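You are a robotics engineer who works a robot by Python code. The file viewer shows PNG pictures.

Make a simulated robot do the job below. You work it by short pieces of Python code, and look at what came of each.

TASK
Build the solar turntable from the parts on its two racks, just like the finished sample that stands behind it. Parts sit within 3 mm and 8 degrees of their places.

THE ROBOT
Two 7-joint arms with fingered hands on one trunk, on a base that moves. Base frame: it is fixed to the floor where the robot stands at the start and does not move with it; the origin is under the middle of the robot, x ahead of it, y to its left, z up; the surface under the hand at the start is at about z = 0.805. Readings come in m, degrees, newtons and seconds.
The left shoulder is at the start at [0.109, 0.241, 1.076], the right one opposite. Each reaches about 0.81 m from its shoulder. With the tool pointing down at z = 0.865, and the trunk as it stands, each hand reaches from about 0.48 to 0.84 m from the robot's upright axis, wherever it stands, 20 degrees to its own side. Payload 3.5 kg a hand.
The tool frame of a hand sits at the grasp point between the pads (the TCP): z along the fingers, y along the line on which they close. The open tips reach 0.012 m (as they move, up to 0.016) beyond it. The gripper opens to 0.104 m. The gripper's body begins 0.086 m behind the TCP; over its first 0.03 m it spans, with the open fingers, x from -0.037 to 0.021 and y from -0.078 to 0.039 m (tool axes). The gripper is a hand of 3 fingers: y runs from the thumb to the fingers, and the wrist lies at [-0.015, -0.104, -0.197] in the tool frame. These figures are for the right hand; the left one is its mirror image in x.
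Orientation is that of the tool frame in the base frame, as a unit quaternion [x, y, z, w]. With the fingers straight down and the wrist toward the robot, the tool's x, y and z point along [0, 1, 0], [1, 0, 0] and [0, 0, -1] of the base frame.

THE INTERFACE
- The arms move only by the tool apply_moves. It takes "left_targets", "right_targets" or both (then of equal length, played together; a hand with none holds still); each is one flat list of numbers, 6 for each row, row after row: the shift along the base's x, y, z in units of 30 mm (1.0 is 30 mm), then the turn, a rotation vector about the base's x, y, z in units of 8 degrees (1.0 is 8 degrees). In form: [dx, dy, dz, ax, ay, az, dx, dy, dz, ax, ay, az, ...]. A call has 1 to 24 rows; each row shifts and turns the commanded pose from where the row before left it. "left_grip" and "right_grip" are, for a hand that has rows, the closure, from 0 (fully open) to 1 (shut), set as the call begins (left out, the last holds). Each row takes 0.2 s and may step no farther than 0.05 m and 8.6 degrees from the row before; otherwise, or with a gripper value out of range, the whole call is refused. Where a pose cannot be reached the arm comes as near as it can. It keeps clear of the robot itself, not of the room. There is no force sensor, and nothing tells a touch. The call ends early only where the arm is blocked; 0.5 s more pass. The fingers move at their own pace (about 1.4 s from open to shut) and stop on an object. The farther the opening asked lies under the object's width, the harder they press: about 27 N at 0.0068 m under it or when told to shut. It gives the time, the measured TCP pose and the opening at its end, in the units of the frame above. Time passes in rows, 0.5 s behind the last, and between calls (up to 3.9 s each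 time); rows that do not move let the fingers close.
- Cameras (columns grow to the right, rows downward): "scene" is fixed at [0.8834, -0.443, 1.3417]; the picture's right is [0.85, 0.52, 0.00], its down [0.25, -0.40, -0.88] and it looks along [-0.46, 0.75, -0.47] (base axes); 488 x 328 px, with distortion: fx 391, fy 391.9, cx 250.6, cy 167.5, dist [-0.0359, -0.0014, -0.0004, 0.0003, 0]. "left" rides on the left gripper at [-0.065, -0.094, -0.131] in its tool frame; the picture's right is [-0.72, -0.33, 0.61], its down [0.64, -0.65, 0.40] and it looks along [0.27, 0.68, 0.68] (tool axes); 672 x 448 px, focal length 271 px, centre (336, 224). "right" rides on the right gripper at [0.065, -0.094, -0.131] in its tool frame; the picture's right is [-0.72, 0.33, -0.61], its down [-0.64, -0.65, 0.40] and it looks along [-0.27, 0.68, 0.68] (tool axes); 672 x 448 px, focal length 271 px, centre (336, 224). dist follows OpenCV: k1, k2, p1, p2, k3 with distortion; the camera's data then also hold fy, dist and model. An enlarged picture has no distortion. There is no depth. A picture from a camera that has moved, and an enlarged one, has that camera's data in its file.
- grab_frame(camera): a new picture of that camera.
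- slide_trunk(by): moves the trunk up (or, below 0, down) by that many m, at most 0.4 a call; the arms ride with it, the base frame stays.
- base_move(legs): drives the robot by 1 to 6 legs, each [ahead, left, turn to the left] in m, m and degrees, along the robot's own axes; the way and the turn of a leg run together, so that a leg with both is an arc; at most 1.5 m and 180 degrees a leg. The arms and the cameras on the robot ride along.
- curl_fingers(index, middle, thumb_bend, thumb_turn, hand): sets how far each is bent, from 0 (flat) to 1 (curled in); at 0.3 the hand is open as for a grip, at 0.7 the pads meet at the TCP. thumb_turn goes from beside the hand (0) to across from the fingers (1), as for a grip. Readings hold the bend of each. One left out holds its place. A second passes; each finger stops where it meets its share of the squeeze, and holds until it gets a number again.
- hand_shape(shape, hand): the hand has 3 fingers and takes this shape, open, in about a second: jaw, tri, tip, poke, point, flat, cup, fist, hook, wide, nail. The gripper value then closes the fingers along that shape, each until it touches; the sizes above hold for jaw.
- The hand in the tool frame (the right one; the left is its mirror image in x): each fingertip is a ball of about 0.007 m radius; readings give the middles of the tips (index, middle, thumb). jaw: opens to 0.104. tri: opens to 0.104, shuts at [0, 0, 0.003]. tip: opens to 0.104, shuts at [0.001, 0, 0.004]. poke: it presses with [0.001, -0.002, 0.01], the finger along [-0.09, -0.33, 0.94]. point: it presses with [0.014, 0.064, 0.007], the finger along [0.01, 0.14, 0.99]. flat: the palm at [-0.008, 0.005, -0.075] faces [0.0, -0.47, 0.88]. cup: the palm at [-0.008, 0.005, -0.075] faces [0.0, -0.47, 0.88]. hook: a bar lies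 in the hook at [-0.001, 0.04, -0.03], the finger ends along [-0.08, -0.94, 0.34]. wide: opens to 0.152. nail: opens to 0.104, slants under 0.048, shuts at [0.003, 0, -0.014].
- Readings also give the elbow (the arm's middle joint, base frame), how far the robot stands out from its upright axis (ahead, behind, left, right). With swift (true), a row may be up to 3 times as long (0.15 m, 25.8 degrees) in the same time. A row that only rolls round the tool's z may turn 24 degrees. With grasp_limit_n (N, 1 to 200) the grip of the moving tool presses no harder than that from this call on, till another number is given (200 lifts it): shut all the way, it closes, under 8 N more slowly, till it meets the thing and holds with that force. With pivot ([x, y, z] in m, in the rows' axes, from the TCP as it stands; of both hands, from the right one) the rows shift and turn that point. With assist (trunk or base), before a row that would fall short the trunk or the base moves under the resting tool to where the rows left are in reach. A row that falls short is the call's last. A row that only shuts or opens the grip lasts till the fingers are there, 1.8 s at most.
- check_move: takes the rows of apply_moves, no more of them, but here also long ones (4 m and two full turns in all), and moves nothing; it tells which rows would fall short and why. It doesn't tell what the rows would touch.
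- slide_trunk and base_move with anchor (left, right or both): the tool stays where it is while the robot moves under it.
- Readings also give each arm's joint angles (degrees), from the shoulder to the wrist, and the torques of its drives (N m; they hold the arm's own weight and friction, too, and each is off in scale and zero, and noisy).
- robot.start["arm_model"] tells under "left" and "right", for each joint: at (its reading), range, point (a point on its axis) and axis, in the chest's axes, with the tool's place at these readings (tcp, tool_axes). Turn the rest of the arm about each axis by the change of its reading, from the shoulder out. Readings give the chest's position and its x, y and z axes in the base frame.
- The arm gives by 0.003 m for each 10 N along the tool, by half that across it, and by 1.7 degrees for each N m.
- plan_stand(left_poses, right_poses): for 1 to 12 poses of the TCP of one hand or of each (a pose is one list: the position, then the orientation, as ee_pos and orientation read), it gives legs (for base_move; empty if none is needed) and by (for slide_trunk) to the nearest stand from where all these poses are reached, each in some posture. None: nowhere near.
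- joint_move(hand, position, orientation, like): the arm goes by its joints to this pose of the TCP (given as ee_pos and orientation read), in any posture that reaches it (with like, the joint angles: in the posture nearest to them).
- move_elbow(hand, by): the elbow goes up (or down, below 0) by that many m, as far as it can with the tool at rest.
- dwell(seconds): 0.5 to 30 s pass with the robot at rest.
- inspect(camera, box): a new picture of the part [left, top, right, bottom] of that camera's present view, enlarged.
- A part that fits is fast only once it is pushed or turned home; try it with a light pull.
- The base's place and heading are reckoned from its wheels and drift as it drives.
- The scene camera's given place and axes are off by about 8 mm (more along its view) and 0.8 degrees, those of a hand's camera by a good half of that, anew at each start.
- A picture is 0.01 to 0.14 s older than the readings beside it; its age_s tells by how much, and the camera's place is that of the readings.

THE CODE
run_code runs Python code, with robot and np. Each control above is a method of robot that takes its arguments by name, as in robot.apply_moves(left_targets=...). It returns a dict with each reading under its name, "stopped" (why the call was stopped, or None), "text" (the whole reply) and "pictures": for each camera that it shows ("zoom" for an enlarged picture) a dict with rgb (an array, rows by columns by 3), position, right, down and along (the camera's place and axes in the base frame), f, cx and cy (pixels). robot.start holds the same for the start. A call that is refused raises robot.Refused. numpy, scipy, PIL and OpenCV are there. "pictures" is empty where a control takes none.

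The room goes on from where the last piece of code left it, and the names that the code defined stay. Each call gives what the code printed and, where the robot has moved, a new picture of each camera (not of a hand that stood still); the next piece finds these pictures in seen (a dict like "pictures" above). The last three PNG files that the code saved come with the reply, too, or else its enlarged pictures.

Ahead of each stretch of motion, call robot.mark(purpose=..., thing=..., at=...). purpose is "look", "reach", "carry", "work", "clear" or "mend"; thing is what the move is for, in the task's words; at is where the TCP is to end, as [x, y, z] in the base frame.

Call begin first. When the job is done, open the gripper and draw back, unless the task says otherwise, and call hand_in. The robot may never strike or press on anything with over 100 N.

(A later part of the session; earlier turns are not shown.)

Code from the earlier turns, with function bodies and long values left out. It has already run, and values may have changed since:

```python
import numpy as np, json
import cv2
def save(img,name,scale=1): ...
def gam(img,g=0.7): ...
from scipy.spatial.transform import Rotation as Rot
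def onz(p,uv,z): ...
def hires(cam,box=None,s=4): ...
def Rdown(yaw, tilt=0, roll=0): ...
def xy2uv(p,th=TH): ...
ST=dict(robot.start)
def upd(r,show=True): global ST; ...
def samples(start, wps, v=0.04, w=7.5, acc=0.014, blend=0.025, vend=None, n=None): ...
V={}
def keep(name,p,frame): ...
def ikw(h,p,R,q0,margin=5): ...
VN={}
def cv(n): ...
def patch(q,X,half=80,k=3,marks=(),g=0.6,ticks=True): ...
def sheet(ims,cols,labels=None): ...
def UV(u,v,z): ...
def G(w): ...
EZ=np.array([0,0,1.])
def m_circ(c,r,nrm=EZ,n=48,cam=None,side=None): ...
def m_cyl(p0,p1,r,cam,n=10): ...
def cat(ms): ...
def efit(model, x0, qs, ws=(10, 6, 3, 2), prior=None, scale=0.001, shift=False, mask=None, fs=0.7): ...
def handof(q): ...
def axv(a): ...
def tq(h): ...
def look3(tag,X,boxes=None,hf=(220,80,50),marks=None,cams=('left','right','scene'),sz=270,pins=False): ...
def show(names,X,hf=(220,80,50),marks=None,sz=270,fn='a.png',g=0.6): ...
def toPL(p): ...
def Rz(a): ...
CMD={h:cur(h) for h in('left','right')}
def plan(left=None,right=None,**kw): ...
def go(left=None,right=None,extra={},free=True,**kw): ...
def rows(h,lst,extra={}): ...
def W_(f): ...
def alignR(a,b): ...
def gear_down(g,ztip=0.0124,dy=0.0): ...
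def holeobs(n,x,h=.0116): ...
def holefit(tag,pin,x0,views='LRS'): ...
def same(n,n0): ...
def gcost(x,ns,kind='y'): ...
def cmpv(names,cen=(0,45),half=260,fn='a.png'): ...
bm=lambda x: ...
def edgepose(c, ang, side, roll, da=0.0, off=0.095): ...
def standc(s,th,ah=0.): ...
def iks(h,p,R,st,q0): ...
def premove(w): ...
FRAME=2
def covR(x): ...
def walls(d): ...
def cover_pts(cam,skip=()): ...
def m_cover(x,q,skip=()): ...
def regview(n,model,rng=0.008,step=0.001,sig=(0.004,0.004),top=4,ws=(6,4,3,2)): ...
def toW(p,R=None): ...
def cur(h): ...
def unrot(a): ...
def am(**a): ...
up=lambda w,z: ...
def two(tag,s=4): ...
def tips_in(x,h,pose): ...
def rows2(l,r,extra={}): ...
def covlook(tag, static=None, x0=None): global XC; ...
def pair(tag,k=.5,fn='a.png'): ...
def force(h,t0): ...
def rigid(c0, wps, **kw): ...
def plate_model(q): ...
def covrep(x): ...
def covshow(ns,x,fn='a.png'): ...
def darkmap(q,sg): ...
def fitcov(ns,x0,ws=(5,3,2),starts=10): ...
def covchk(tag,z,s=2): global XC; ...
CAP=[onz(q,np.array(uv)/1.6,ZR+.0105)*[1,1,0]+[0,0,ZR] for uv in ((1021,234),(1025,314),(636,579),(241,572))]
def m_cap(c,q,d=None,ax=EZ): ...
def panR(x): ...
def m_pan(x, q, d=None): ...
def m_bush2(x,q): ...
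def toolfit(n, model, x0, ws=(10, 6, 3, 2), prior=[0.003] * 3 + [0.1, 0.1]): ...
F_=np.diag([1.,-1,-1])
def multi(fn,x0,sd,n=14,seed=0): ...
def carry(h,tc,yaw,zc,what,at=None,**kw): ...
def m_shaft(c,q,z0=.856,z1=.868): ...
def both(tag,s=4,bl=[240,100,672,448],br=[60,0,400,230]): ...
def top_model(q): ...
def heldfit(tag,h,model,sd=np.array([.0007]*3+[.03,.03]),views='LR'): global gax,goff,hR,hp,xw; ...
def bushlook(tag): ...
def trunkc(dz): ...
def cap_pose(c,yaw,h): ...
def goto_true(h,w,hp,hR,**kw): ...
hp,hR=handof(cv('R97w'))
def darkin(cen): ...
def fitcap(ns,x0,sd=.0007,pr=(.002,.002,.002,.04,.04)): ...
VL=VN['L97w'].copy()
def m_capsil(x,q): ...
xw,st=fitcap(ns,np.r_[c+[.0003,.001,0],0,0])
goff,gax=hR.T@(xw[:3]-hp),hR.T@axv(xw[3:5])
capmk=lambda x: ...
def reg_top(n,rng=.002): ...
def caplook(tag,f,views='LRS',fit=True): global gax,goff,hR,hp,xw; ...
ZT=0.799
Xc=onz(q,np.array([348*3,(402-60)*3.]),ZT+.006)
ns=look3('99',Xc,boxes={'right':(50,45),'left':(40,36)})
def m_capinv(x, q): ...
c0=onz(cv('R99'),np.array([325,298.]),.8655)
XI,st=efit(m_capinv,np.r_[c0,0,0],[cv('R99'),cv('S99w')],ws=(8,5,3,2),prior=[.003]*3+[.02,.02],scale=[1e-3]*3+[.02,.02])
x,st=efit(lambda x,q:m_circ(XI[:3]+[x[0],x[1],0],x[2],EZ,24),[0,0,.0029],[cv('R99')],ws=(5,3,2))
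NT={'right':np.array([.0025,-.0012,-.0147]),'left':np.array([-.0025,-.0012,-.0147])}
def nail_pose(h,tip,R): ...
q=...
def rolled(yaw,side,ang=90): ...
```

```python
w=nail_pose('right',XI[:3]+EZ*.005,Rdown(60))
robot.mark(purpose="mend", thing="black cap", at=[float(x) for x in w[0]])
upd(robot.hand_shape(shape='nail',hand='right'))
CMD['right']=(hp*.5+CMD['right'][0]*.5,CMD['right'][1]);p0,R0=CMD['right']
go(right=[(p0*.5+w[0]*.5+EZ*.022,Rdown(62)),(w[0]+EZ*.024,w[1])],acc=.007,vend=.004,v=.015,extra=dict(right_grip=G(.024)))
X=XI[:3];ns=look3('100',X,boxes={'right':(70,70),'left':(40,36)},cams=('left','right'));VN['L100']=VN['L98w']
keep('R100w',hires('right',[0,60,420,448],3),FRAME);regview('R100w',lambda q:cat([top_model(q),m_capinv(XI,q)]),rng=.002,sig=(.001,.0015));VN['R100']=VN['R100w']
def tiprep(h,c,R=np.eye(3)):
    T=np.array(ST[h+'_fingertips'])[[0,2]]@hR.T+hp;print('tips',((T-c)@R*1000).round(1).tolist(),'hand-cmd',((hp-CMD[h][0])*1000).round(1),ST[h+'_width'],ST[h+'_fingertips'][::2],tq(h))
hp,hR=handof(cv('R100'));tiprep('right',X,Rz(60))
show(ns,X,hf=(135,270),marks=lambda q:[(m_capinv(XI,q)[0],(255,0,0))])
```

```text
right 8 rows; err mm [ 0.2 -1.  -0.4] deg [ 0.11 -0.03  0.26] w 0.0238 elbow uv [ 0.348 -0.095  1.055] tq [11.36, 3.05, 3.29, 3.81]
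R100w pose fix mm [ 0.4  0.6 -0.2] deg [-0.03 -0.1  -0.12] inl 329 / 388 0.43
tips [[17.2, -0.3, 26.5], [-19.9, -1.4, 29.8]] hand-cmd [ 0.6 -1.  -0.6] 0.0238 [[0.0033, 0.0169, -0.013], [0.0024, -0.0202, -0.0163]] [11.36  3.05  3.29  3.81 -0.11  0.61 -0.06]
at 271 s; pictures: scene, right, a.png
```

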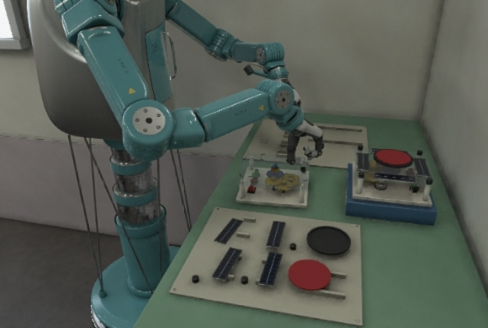

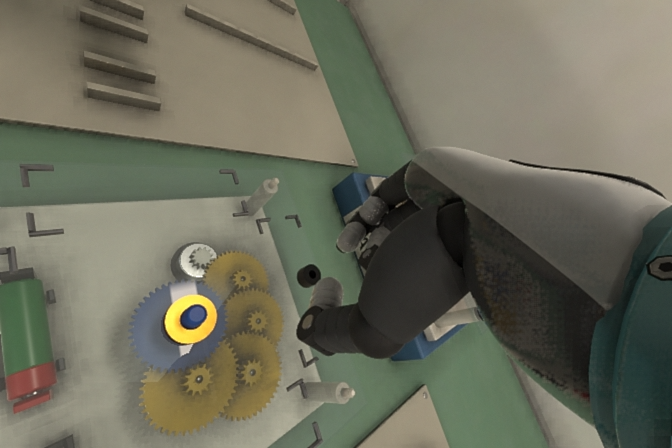

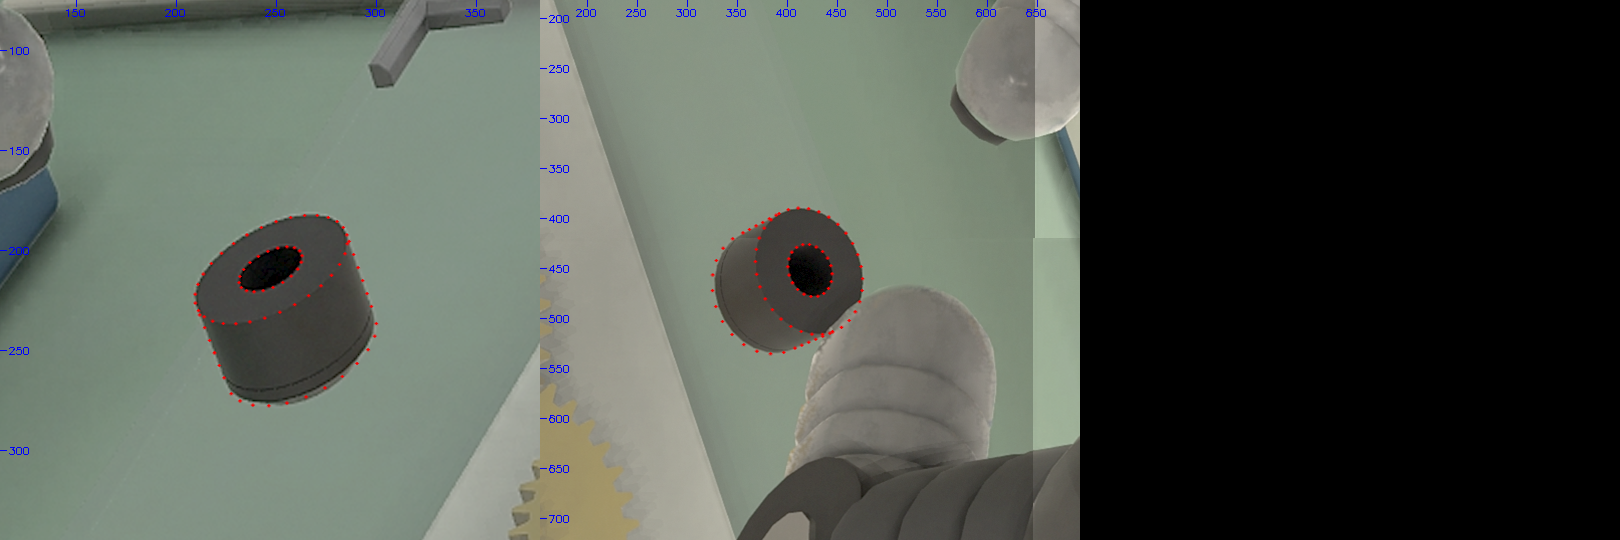

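```python
p0,R0=CMD['right']
go(right=[(p0+Rz(60)@[.0006,.0008,-.0232],R0)],acc=.006,vend=.002,free=False)
rows('right',[(0,0,0),(0,0,0),(0,0,0),(0,0,0),(0,0,.003),(0,0,.005)],extra=dict(right_grip=1.0,grasp_limit_n=8))
X=XI[:3]+EZ*.008;ns=look3('101',X,boxes={'right':(70,70),'left':(40,36)},cams=('left','right'));VN['L101']=VN['L98w']
keep('R101w',hires('right',[0,60,420,448],3),FRAME);reg_top('R101w');VN['R101']=VN['R101w']
hp,hR=handof(cv('R101'));goff=hR.T@(X-hp);gax=hR.T@EZ
heldfit('101','right',m_capinv,sd=np.array([.001]*3+[.04,.04]));tiprep('right',xw[:3],Rz(60));print(goff,gax)
show(ns,X,hf=(135,200),marks=lambda q:[(m_capinv(xw,q)[0],(255,0,0))])
```

```text
right 4 rows; err mm [ 0.1  1.  -0.6] deg [ 0.07 -0.02  0.16] w 0.0231 elbow uv [ 0.347 -0.09   1.047] tq [11.45, 2.97, 3.21, 3.92]
R101w pose fix mm [1.5 0.2 0.2] deg [-0.1  -0.15  0.03] inl 273 / 311 0.45
in-hand change mm [ 0.6 -0.   0.8] deg [ 0.4 -1.   0. ] [(50, 76, 0.5), (33, 76, 0.45)] hand-cmd [0.8 0.2 0.2] [11.06  3.67  3.3   4.03 -0.03  0.67 -0.06] 0.0065
tips [[10.7, -0.6, 4.8], [-12.0, -0.8, 6.4]] hand-cmd [0.8 0.2 0.2] 0.0065 [[0.0025, 0.0087, -0.013], [0.0024, -0.014, -0.0146]] [11.06  3.67  3.3   4.03 -0.03  0.67 -0.06]
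[ 0.0032 -0.002  -0.0082] [ 0.0037 -0.0174 -0.9998]
at 275 s; pictures: scene, right, a.png
```

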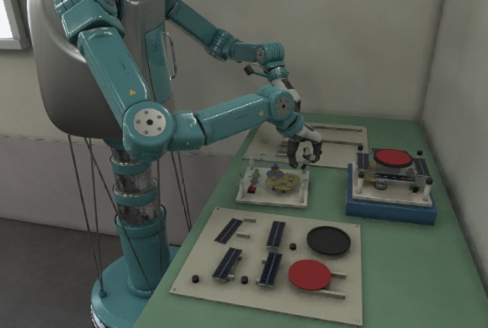

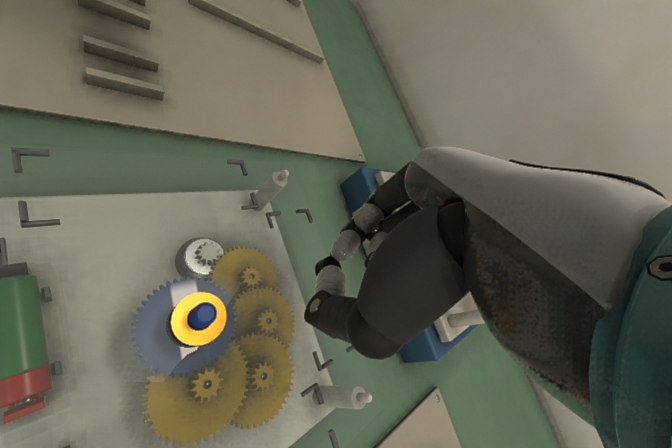

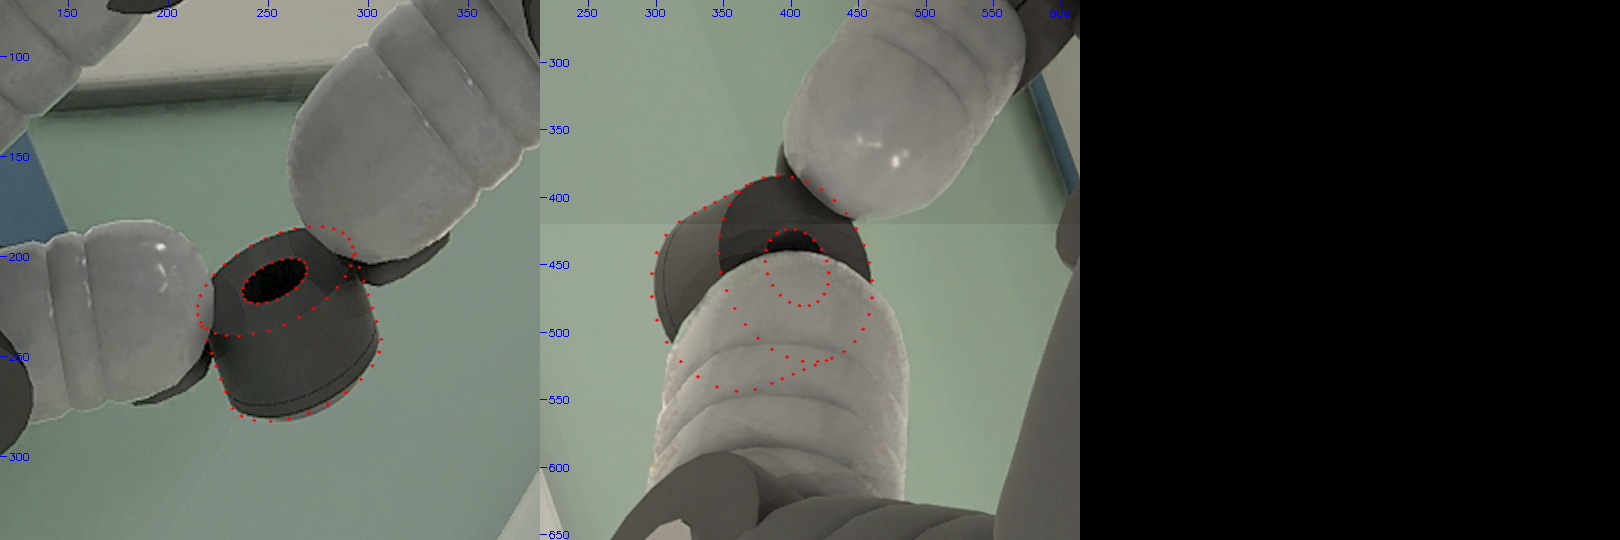

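```python
H=UV(.535,.315,.945);yh=28;nb=Rz(yh)[:,1]   # nb: from the right hand toward the left one
rot=lambda ax,d:Rot.from_rotvec(np.array(ax)*np.radians(d)).as_matrix()
for pr_,pl_ in ((35,-15),(45,-10),(30,0),(20,-30)):
    RR2=rot(nb,pr_)@rolled(yh,-1);RL2=rot(nb,pl_)@rolled(yh,1)
    RR2=alignR(RR2@gax,-nb)@RR2;PR2=(H-RR2@goff,RR2);PL2=nail_pose('left',H+nb*.0143,RL2)
    qr=np.array(ST['right_joint angles']);ql=np.array(ST['left_joint angles'])
    p0,R0=CMD['right'];wr=[(p0+[0,0,.04],R0),PR2];wl=[(PL2[0]+nb*.05+EZ*.0,RL2),(PL2[0]+nb*.022,RL2)]
    for p,R in samples(CMD['right'],wr): qr,er,elr=ikw('right',p,R,qr)
    for p,R in samples(CMD['left'],wl): ql,e2,ell=ikw('left',p,R,ql)
    print(pr_,pl_,'R',qr.round(0),round(er,4),xy2uv(elr).round(2),'L',ql.round(0),round(e2,4),xy2uv(ell).round(2),'wrists',xy2uv(H+RR2@[-.015,-.104,-.197]).round(2),xy2uv(H+RL2@[.015,-.104,-.197]).round(2))
    a,n=plan(wl+[PL2],wr,acc=.012);print(n,robot.check_move(**unrot(a))['text'][:200] if n<=24 else '')
```

```text
35 -15 R [  7.  14. -15. 101.  68. -48.  63.] 0.0002 [ 0.23 -0.02  0.97] L [ 12.   9. -24.  79. 126. -38. -37.] 0.0 [0.14 0.56 0.97] wrists [0.48 0.1  0.99] [0.41 0.49 0.9 ]
18 every row is in reach
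left fingertips at the last pose, as now bent (base frame): [[0.418, 0.492, 0.951], [0.383, 0.511, 0.934], [0.38, 0.473, 0.94]]
right fingertips at the last pose, as now bent (ba
45 -10 R [  9.  14. -15. 102.  64. -56.  75.] 0.0002 [ 0.23 -0.01  0.97] L [ 12.  10. -26.  82. 123. -34. -28.] 0.0 [0.13 0.57 0.97] wrists [0.48 0.11 1.  ] [0.41 0.49 0.91]
19 every row is in reach
left fingertips at the last pose, as now bent (base frame): [[0.418, 0.491, 0.949], [0.382, 0.51, 0.934], [0.38, 0.473, 0.942]]
right fingertips at the last pose, as now bent (ba
30 0 R [  7.  15. -16. 100.  71. -45.  56.] 0.0002 [ 0.22 -0.02  0.97] L [ 13.  15. -30.  87. 113. -27.  -7.] 0.0 [0.13 0.59 0.97] wrists [0.47 0.1  0.98] [0.4  0.49 0.93]
18 every row is in reach
left fingertips at the last pose, as now bent (base frame): [[0.419, 0.492, 0.945], [0.381, 0.51, 0.935], [0.38, 0.473, 0.945]]
right fingertips at the last pose, as now bent (ba
20 -30 R [  6.  15. -16.  98.  80. -39.  39.] 0.0002 [ 0.22 -0.02  0.97] L [ 16.   5. -21.  69. 135. -51. -59.] 0.0 [0.16 0.55 0.97] wrists [0.47 0.1  0.96] [0.42 0.5  0.88]
17 every row is in reach
left fingertips at the last pose, as now bent (base frame): [[0.416, 0.491, 0.956], [0.386, 0.512, 0.934], [0.383, 0.474, 0.935]]
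right fingertips at the last pose, as now bent (
at 275 s; pictures: scene
```

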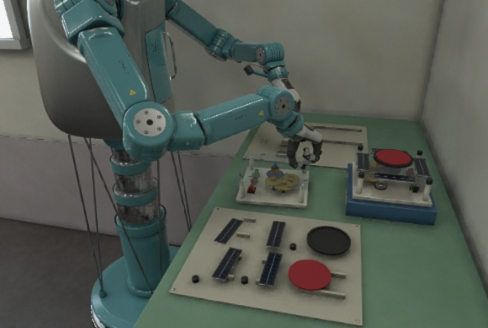

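```python
pr_,pl_=45,-10
RR2=rot(nb,pr_)@rolled(yh,-1);RL2=rot(nb,pl_)@rolled(yh,1);RR2=alignR(RR2@gax,-nb)@RR2;PR2=(H-RR2@goff,RR2);PL2=nail_pose('left',H+nb*.0143,RL2)
p0,R0=CMD['right'];wr=[(p0+[0,0,.045],R0),PR2];wl=[(PL2[0]+nb*.055,RL2),(PL2[0]+nb*.022,RL2)]
robot.mark(purpose="mend", thing="black cap", at=[float(x) for x in PR2[0]])
go(left=wl,right=wr,acc=.012,vend=.006,extra=dict(left_grip=G(.024)))
gR,aR=goff.copy(),gax.copy()
ns=look3('102',H,boxes={'right':(70,70),'left':(70,70)})
mk=lambda q:[(m_capinv2(q)[0],(255,0,0))]
def capcircles(c,ax,q):
    cam=q['position'];return cat([m_circ(c,.007,ax,32),m_cyl(c,c-ax*.0085,.007,cam,6),m_circ(c-ax*.0088,.007,ax,32),m_circ(c-ax*.0105,.0049,ax,24)])
p,R=cur('right');c=p+R@gR;a=R@aR
show(ns,H,hf=(220,220,70),marks=lambda q:[(capcircles(c,a,q)[0],(255,0,0))]);print(ST['right_width'],ST['left_width'],ST['left_fingertips'])
```

```text
left 20 rows; err mm [-1.6  2.   1.1] deg [0.21 0.12 0.07] w 0.023 elbow uv [0.134 0.562 0.964] tq [6.94, -0.73, 0.64, 5.53]
right 20 rows; err mm [1.8 1.  0.7] deg [ 0.02 -0.1   0.41] w 0.0064 elbow uv [ 0.236 -0.015  0.969] tq [7.66, 0.79, 0.81, 6.26]
0.0064 0.023 [[-0.0015, 0.0192, -0.0132], [0.009, -0.0036, -0.0472], [-0.0016, -0.0188, -0.0148]]
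at 279 s; pictures: scene, right, left, a.png
```

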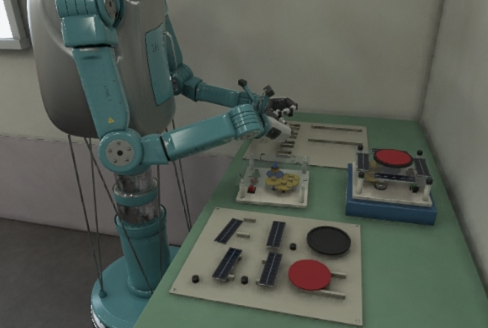

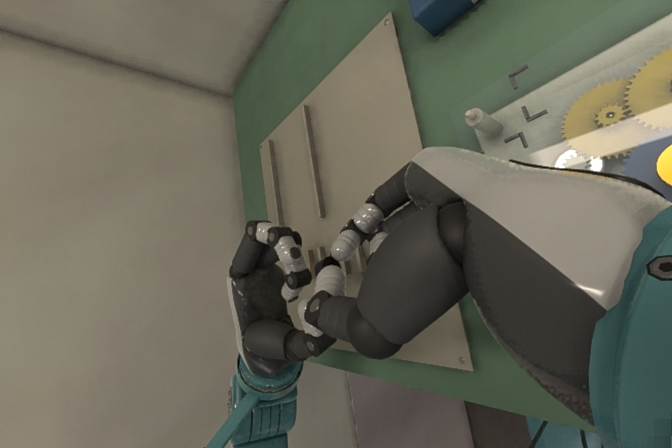

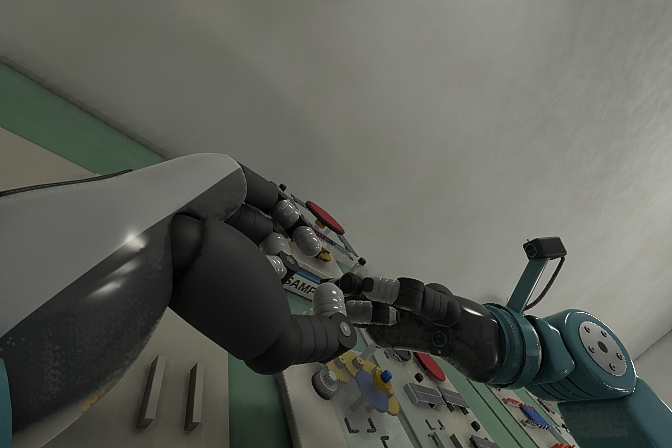

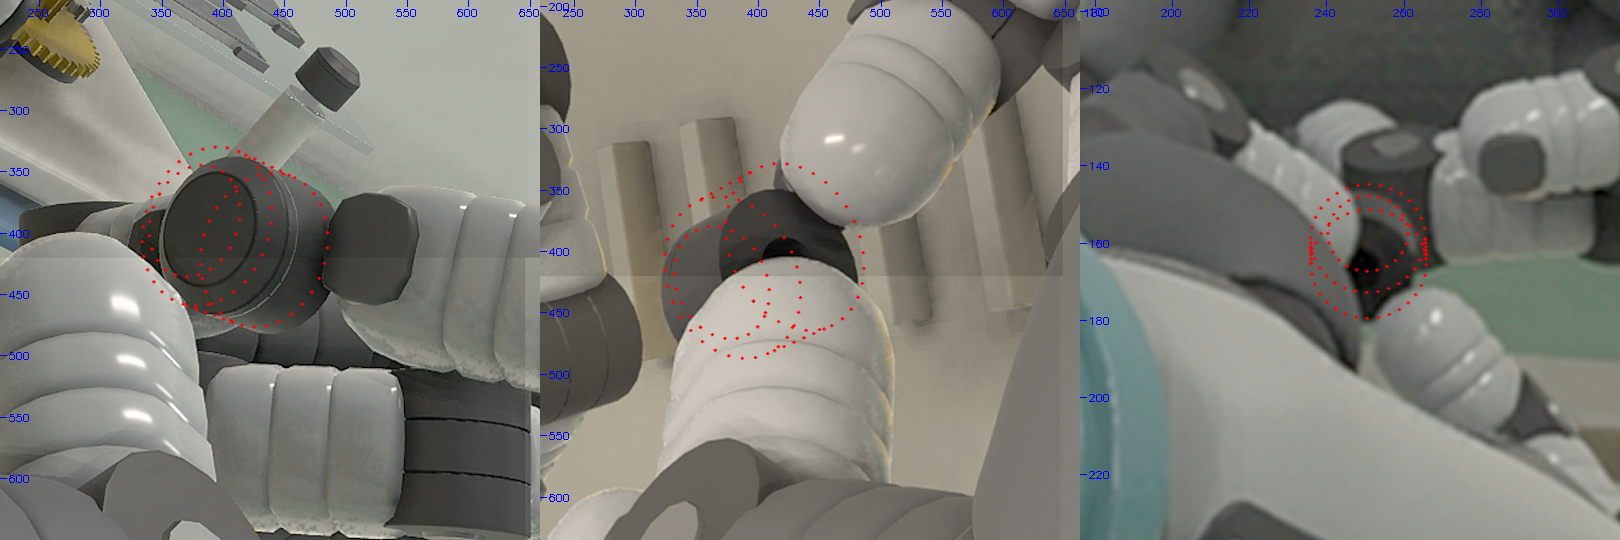

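```python
def m_capfull(x,q):
    c=x[:3];ax=axv(x[3:5]);cam=q['position']
    return cat([m_cyl(c,c+ax*.0085,.007,cam,6),m_circ(c,.007,ax,32,cam,'near'),m_circ(c+ax*.0105,.0049,ax,32),m_circ(c+ax*.0088,.007,ax,32)])
pl,Rl=cur('left');c_=F_@Rl.T@(c-pl);a_=F_@Rl.T@(-a);x0=np.r_[c_,a_[:2]/a_[2]];print('by readings',(x0[:3]*1000).round(1),np.degrees(x0[3:]).round(1))
x,st,q=multi(lambda x:toolfit('L102',m_capfull,x,ws=(12,8,5,3,2),prior=[.002]*3+[.03,.03]),x0,np.array([.0012]*3+[.01,.01]),16);print((x[:3]*1000).round(1),np.degrees(x[3:]).round(1),st)
xr=np.r_[F_@gR,0,0]
for n in ('R101','R102'):
    y,st2,q2=toolfit(n,m_capinv,xr,ws=(6,4,2),prior=[.001]*3+[.03,.03]);print(n,(y[:3]*1000).round(2),np.degrees(y[3:]).round(1),st2)
save(patch(q,x[:3]+[0,0,.005],140,3,[(m_capfull(x,q)[0],(255,0,0))]),'a.png')
```

```text
by readings [ -1.8  -1.2 -24. ] [0.2 0.4]
[ -0.8  -0.6 -24.7] [-0.2  1.6] [(72, 92, 0.44)]
R101 [2.51 0.87 6.64] [0.8 1.8] [(41, 76, 0.46)]
R102 [3.26 2.08 7.98] [1.3 0.3] [(33, 76, 0.52)]
at 279 s; pictures: a.png
```

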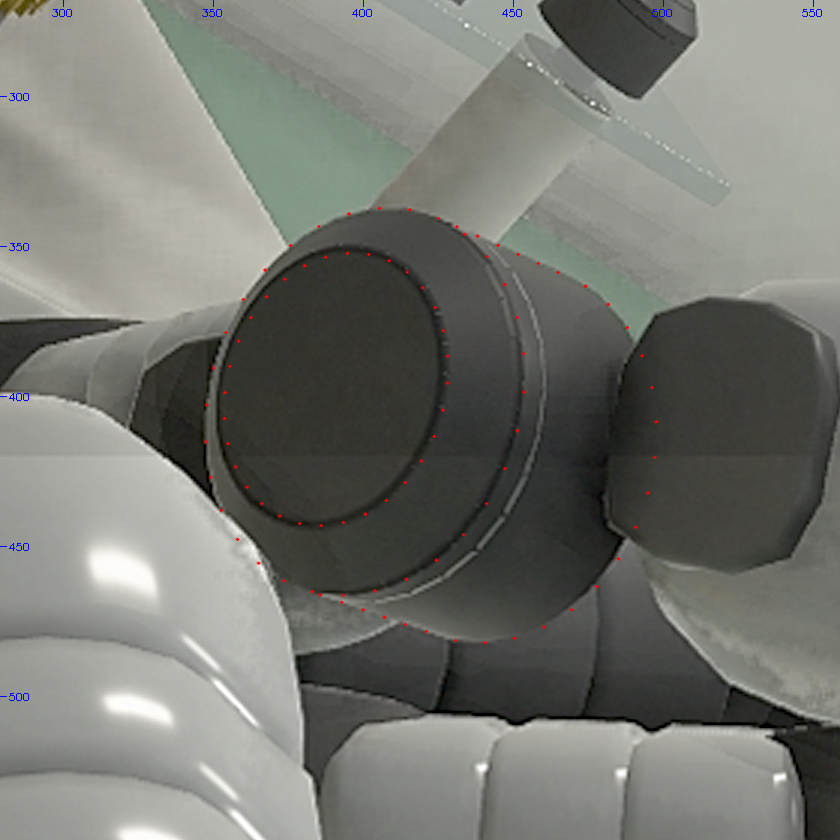

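```python
p0,R0=CMD['left'];d=R0@np.array([.0021,.0015,.0252])
go(left=[(p0+R0@[.0021,.0015,.012],R0),(p0+d,R0)],acc=.005,vend=.002,free=False)
ns=look3('103',H,boxes={'right':(70,70),'left':(70,70)},cams=('left','right'))
x0=np.r_[-.003,.001,.0007,x[3:]]
x,st,q=multi(lambda x:toolfit('L103',m_capfull,x,ws=(12,8,5,3,2),prior=[.002]*3+[.03,.03]),x0,np.array([.001]*3+[.01,.01]),12);print((x[:3]*1000).round(1),np.degrees(x[3:]).round(1),st,ST['left_fingertips'])
save(sheet([patch(q,x[:3]+[0,0,.005],220,1.8,[(m_capfull(x,q)[0],(255,0,0))]),patch(cv('R103'),H,220,1.8)],2),'a.png')
```

```text
left 5 rows; err mm [ 1.5 -0.7  0.9] deg [0.12 0.07 0.04] w 0.023 elbow uv [0.145 0.546 0.966] tq [7.87, -1.8, 0.24, 5.07]
[-2.9  2.5  1. ] [-0.3  0.5] [(55, 92, 0.6)] [[-0.0015, 0.0192, -0.0132], [0.009, -0.0036, -0.0472], [-0.0016, -0.0188, -0.0148]]
at 281 s; pictures: scene, left, a.png
```

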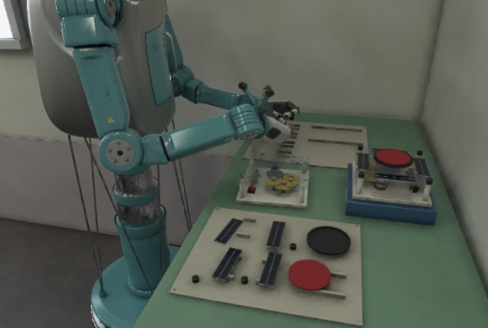

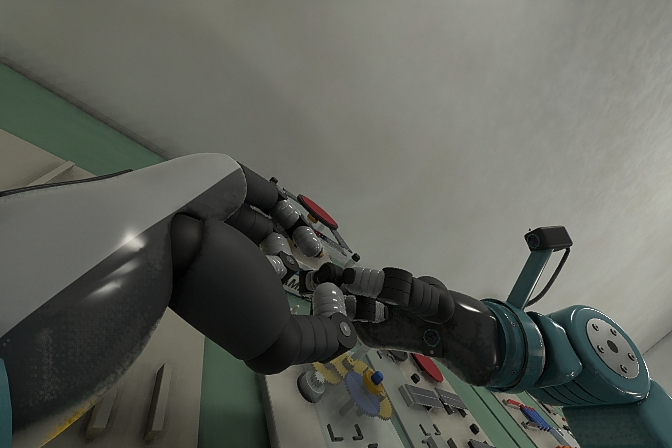

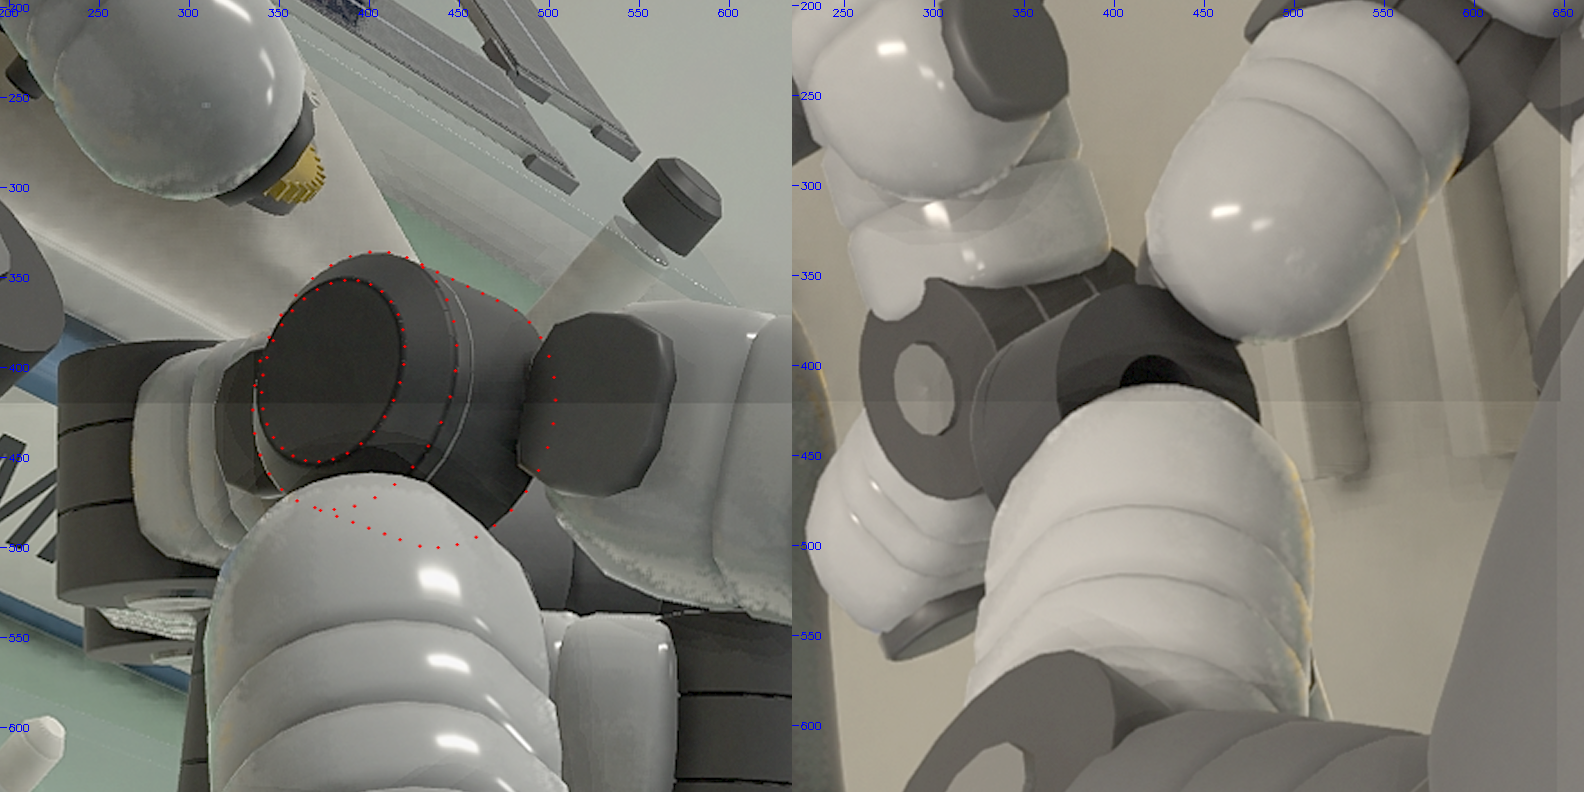

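```python
p0,R0=CMD['left']
rows('left',[tuple(R0@[0,-.0007,0]),(0,0,0),(0,0,0),(0,0,0)],extra=dict(left_grip=1.0,grasp_limit_n=8))
ns=look3('104',H,boxes={'right':(70,70),'left':(70,70)},cams=('left','right'))
x,st,q=multi(lambda x:toolfit('L104',m_capfull,x,ws=(12,8,5,3,2),prior=[.001]*3+[.03,.03]),x,np.array([.0006]*3+[.01,.01]),10);print((x[:3]*1000).round(1),np.degrees(x[3:]).round(1),st,ST['left_fingertips'],ST['left_width'],ST['right_width'])
save(sheet([patch(q,x[:3]+[0,0,.005],220,1.8,[(m_capfull(x,q)[0],(255,0,0))]),patch(cv('R104'),H,220,1.8)],2),'a.png')
```

```text
[-7.1  6.   7.1] [1.2 2.6] [(37, 92, 0.57)] [[-0.0039, 0.0098, -0.0142], [0.0098, -0.0043, -0.0555], [-0.0023, -0.0154, -0.015]] 0.0081 0.0049
at 283 s; pictures: scene, left, a.png
```

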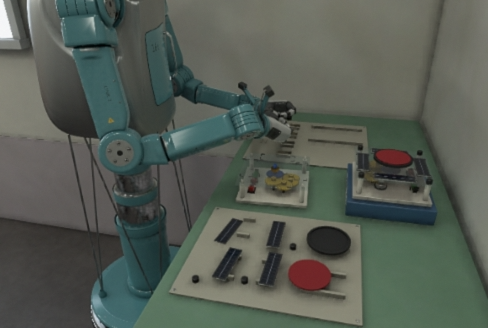

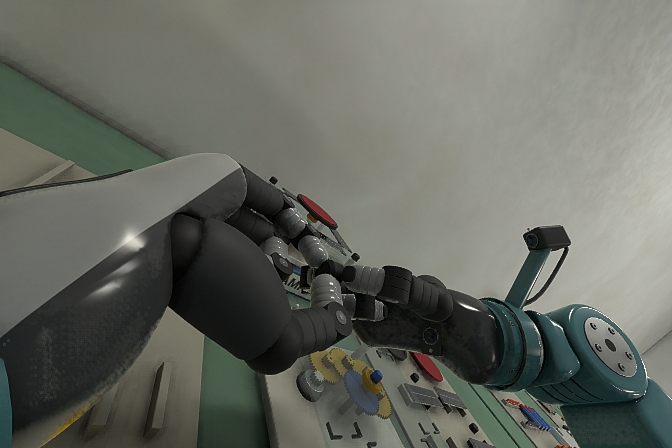

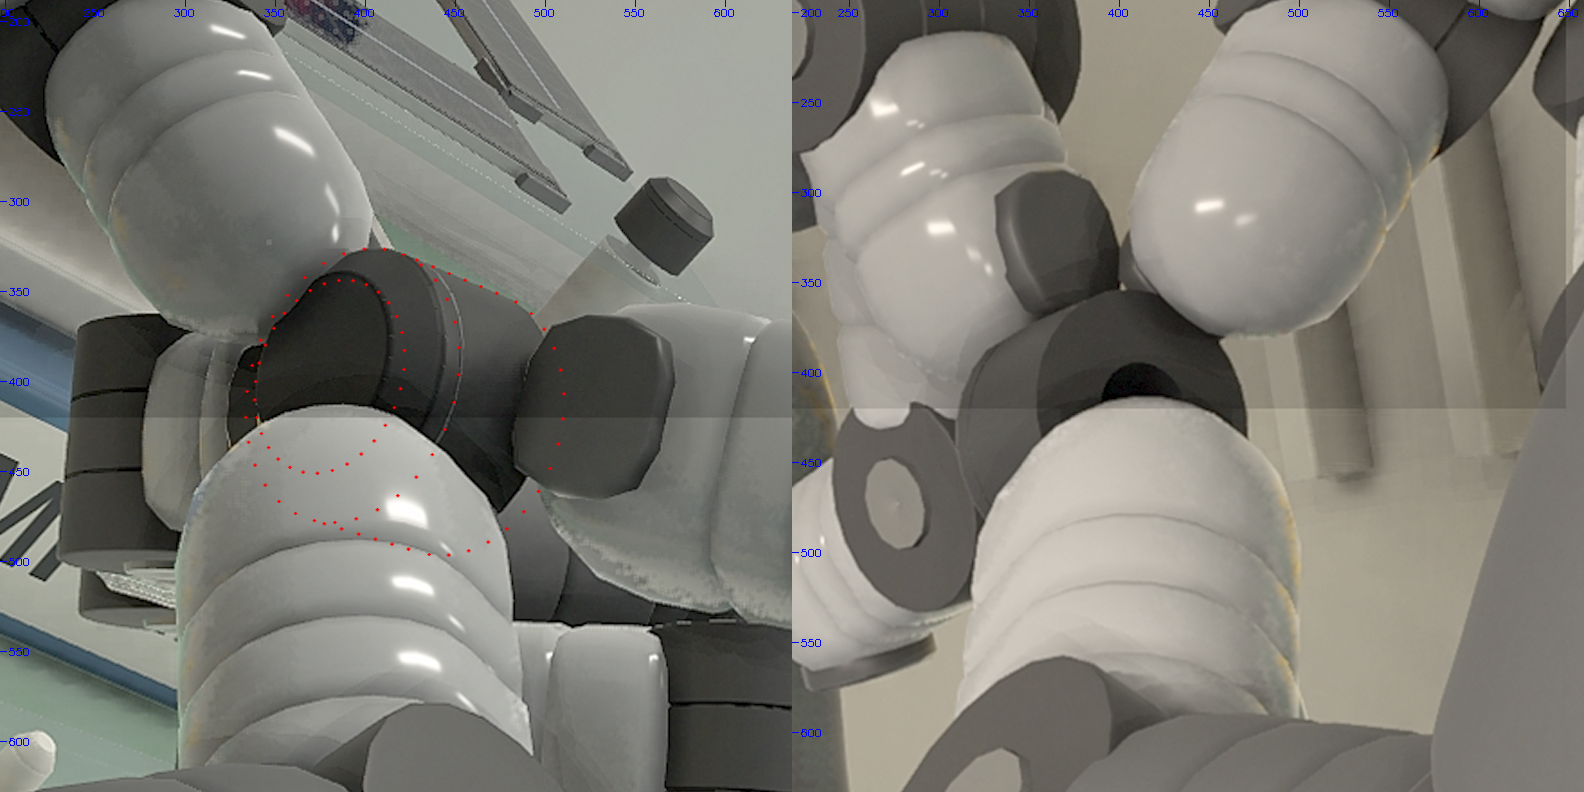

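```python
rows('right',[(0,0,0),(0,0,0),tuple(-nb*.003),tuple(-nb*.006),tuple(-nb*.008)],extra=dict(right_grip=G(.024)))
ns=look3('105',H,boxes={'right':(70,70),'left':(70,70)},cams=('left','right'))
x0=np.r_[-.003,.002,.0,0,0]
x,st,q=multi(lambda x:toolfit('L105',m_capfull,x,ws=(8,5,3,2),prior=[.0004]*3+[.03,.03]),x0,np.array([.0007]*3+[.01,.01]),14);print((x[:3]*1000).round(1),np.degrees(x[3:]).round(1),st,ST['left_fingertips'],ST['left_width'],ST['right_width'])
save(sheet([patch(q,x[:3]+[0,0,.005],220,1.8,[(m_capfull(x,q)[0],(255,0,0))]),patch(cv('R105'),H,220,1.8)],2),'a.png')
```

```text
[-4.3  1.7 -0.5] [ 2.5 -2.2] [(32, 92, 0.61)] [[-0.0041, 0.0092, -0.0129], [0.0094, -0.0026, -0.0582], [-0.0036, -0.0137, -0.0145]] 0.0048 0.0234
at 286 s; pictures: scene, right, left, a.png
```

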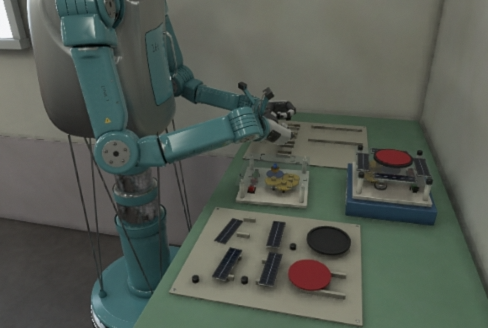

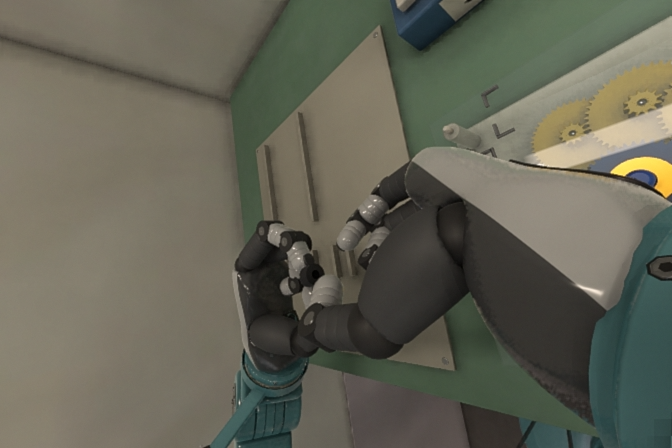

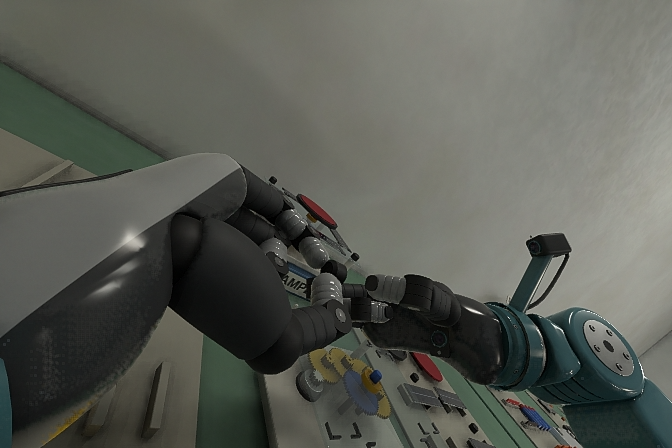

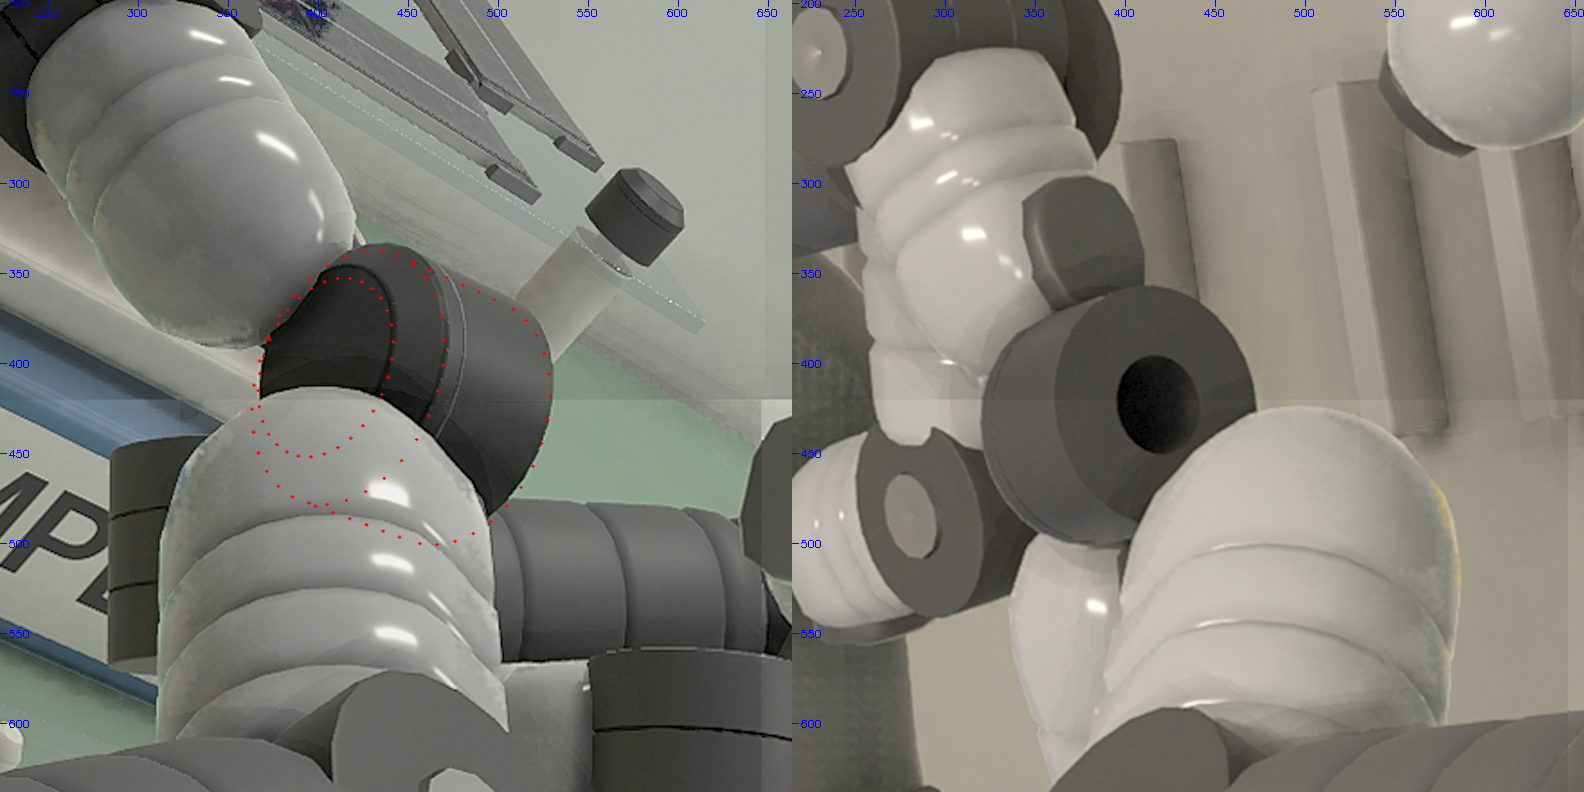

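```python
y,st2,q2=multi(lambda x:toolfit('R105',m_capinv,x,ws=(10,6,4,2),prior=[.002]*3+[.1,.1]),np.r_[F_@gR+[0,0,-.018],0,0],np.array([.0015]*3+[.04,.04]),16);print((y[:3]*1000).round(1),np.degrees(y[3:]).round(1),st2)
pr,Rr0=cur('right');pl,Rl=cur('left');M=F_@Rl.T@Rr0@F_
cL=F_@Rl.T@(pr+Rr0@F_@y[:3]-pl);aL=-M@axv(y[3:]);x0=np.r_[cL,aL[:2]/aL[2]];print('from the right view',(x0[:3]*1000).round(1),np.degrees(x0[3:]).round(1))
def m_capL(x,q):
    c=x[:3];ax=axv(x[3:5]);cam=q['position']
    return cat([m_cyl(c,c+ax*.0085,.007,cam,6),m_circ(c,.007,ax,32,cam,'near'),m_circ(c+ax*.0105,.005,ax,32,cam,'near'),m_circ(c+ax*.0088,.007,ax,32,cam,'near'),m_circ(c+ax*.0075,.007,ax,32,cam,'near')])
for n,xx in (('L102',np.r_[-.0008,-.0006,-.0247,0,.028]),('L105',x0)):
    x,st,q=multi(lambda x:toolfit(n,m_capL,x,ws=(8,5,3,2),prior=[.0006]*3+[.01,.01]),xx,np.array([.0006]*3+[.0,.0]),14);print(n,(x[:3]*1000).round(1),np.degrees(x[3:]).round(1),st)
save(sheet([patch(q,x[:3]+[0,0,.005],130,3,[(m_capL(x,q)[0],(255,0,0))]),patch(q2,y[:3]-[0,0,.004],130,3,[(m_capinv(y,q2)[0],(255,0,0))])],2),'a.png')
```

```text
[ 4.   2.3 -8.2] [-1.5  6.8] [(65, 76, 0.38)]
from the right view [-4.8  1.9  3.8] [ 4.  -4.6]
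L102 [ -1.2  -0.  -23.5] [-0.2  2. ] [(66, 76, 0.54)]
L105 [-5.   2.   1.4] [ 3.9 -4.6] [(23, 76, 0.64)]
at 286 s; pictures: a.png
```

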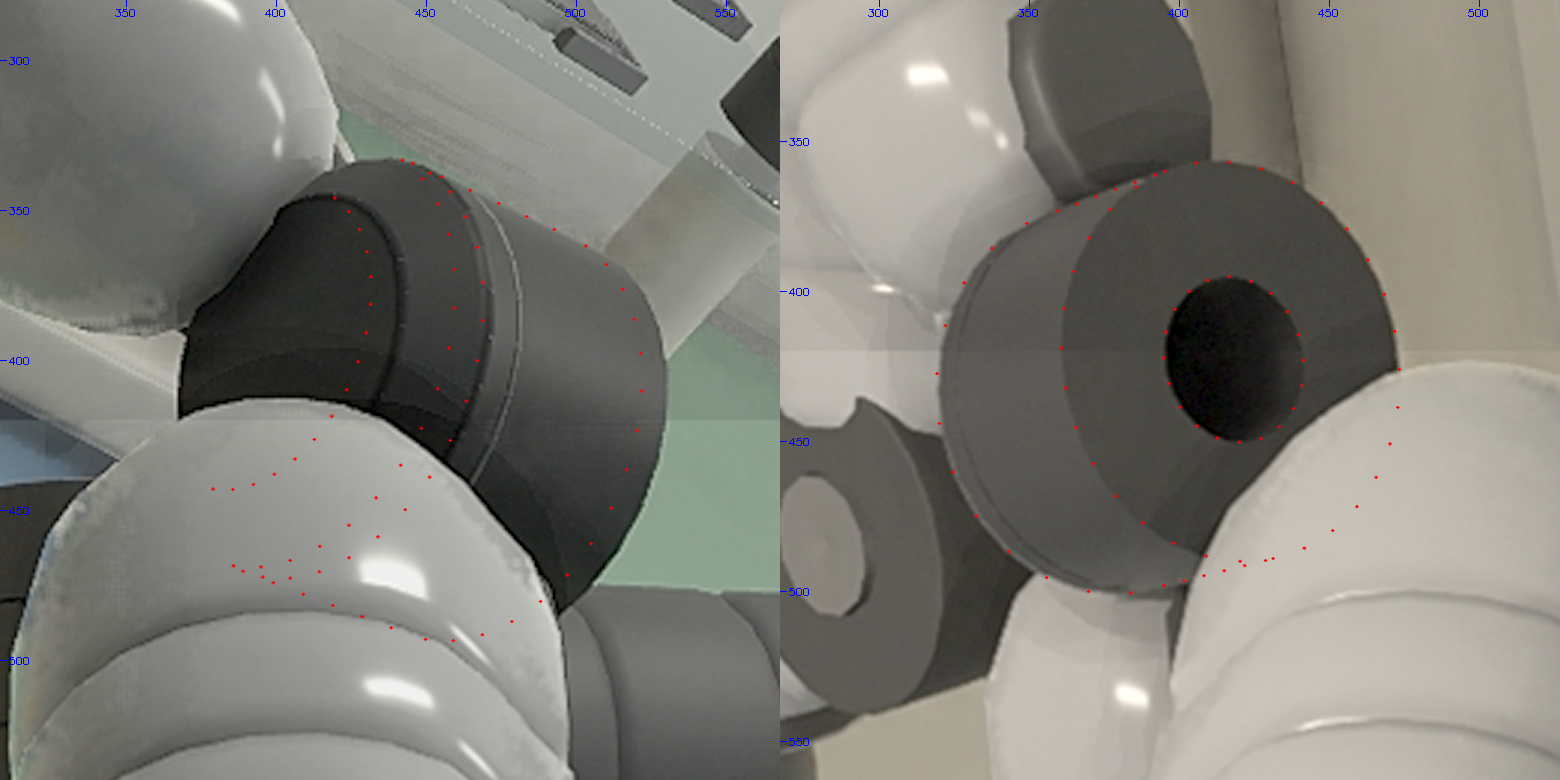

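```python
x,st,q=multi(lambda x:toolfit('L105',m_capL,x,ws=(8,5,3,2),prior=[.0008]*3+[.02,.02]),np.r_[-.0048,.0018,.0,x0[3:]],np.array([.0007]*3+[.0,.0]),24);print((x[:3]*1000).round(1),np.degrees(x[3:]).round(1),st)
save(patch(q,x[:3]+[0,0,.005],130,3,[(m_capL(x,q)[0],(255,0,0))]),'a.png')
goff,gax=F_@x[:3],F_@axv(x[3:5])
# the left to P1; the right to above cap 1, from where it also sees the build
Rl=Rdown(5);Rl=alignR(Rl@gax,EZ)@Rl;pL=W_('P1')+EZ*.0135-Rl@goff
wC=nail_pose('right',CAP[1]+EZ*.014,Rdown(109))
p0,R0=CMD['left'];wl=[(p0+nb*.02,R0),(pL+EZ*.025,Rl),(pL,Rl)]
p0,R0=CMD['right'];wr=[(p0-nb*.05,R0),(np.r_[wC[0][:2],.905],wC[1]),(np.r_[wC[0][:2],.89],wC[1])]
for h,w_ in (('left',wl),('right',wr+[wC])):
    q=np.array(ST[h+'_joint angles']);o=[]
    for p,R in samples(CMD[h],w_): q,e,el=ikw(h,p,R,q);o.append(xy2uv(el)[1:].round(2).tolist())
    print(h,q.round(0),e,o[::3])
a,n=plan(wl,wr,acc=.012,vend=.005,w=8.3);print(n,robot.check_move(**unrot(a))['text'][:400] if n<=24 else '')
```

```text
[-4.9  1.9  0.1] [ 2.  -3.1] [(52, 76, 0.52)]
left [ 27.  -2. -63.  98.  -8. -81.  40.] 1.0584711163398166e-06 [[0.55, 0.97], [0.63, 0.99], [0.61, 0.98], [0.57, 0.98], [0.52, 0.98], [0.5, 0.99]]
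right [  58.   34.  -23.   11.   77.  -84. -119.] 0.0005429276470033199 [[-0.03, 0.97], [-0.07, 0.99], [-0.08, 1.01], [-0.09, 1.04], [-0.1, 1.07], [-0.1, 1.09], [-0.12, 1.11], [-0.12, 1.11], [-0.07, 1.13]]
23 every row is in reach
left fingertips at the last pose, as now bent (base frame): [[0.382, 0.378, 0.879], [0.368, 0.388, 0.924], [0.359, 0.377, 0.879]]
right fingertips at the last pose, as now bent (base frame): [[0.613, 0.155, 0.903], [0.631, 0.137, 0.937], [0.625, 0.118, 0.905]]
at 286 s; pictures: scene, a.png
```

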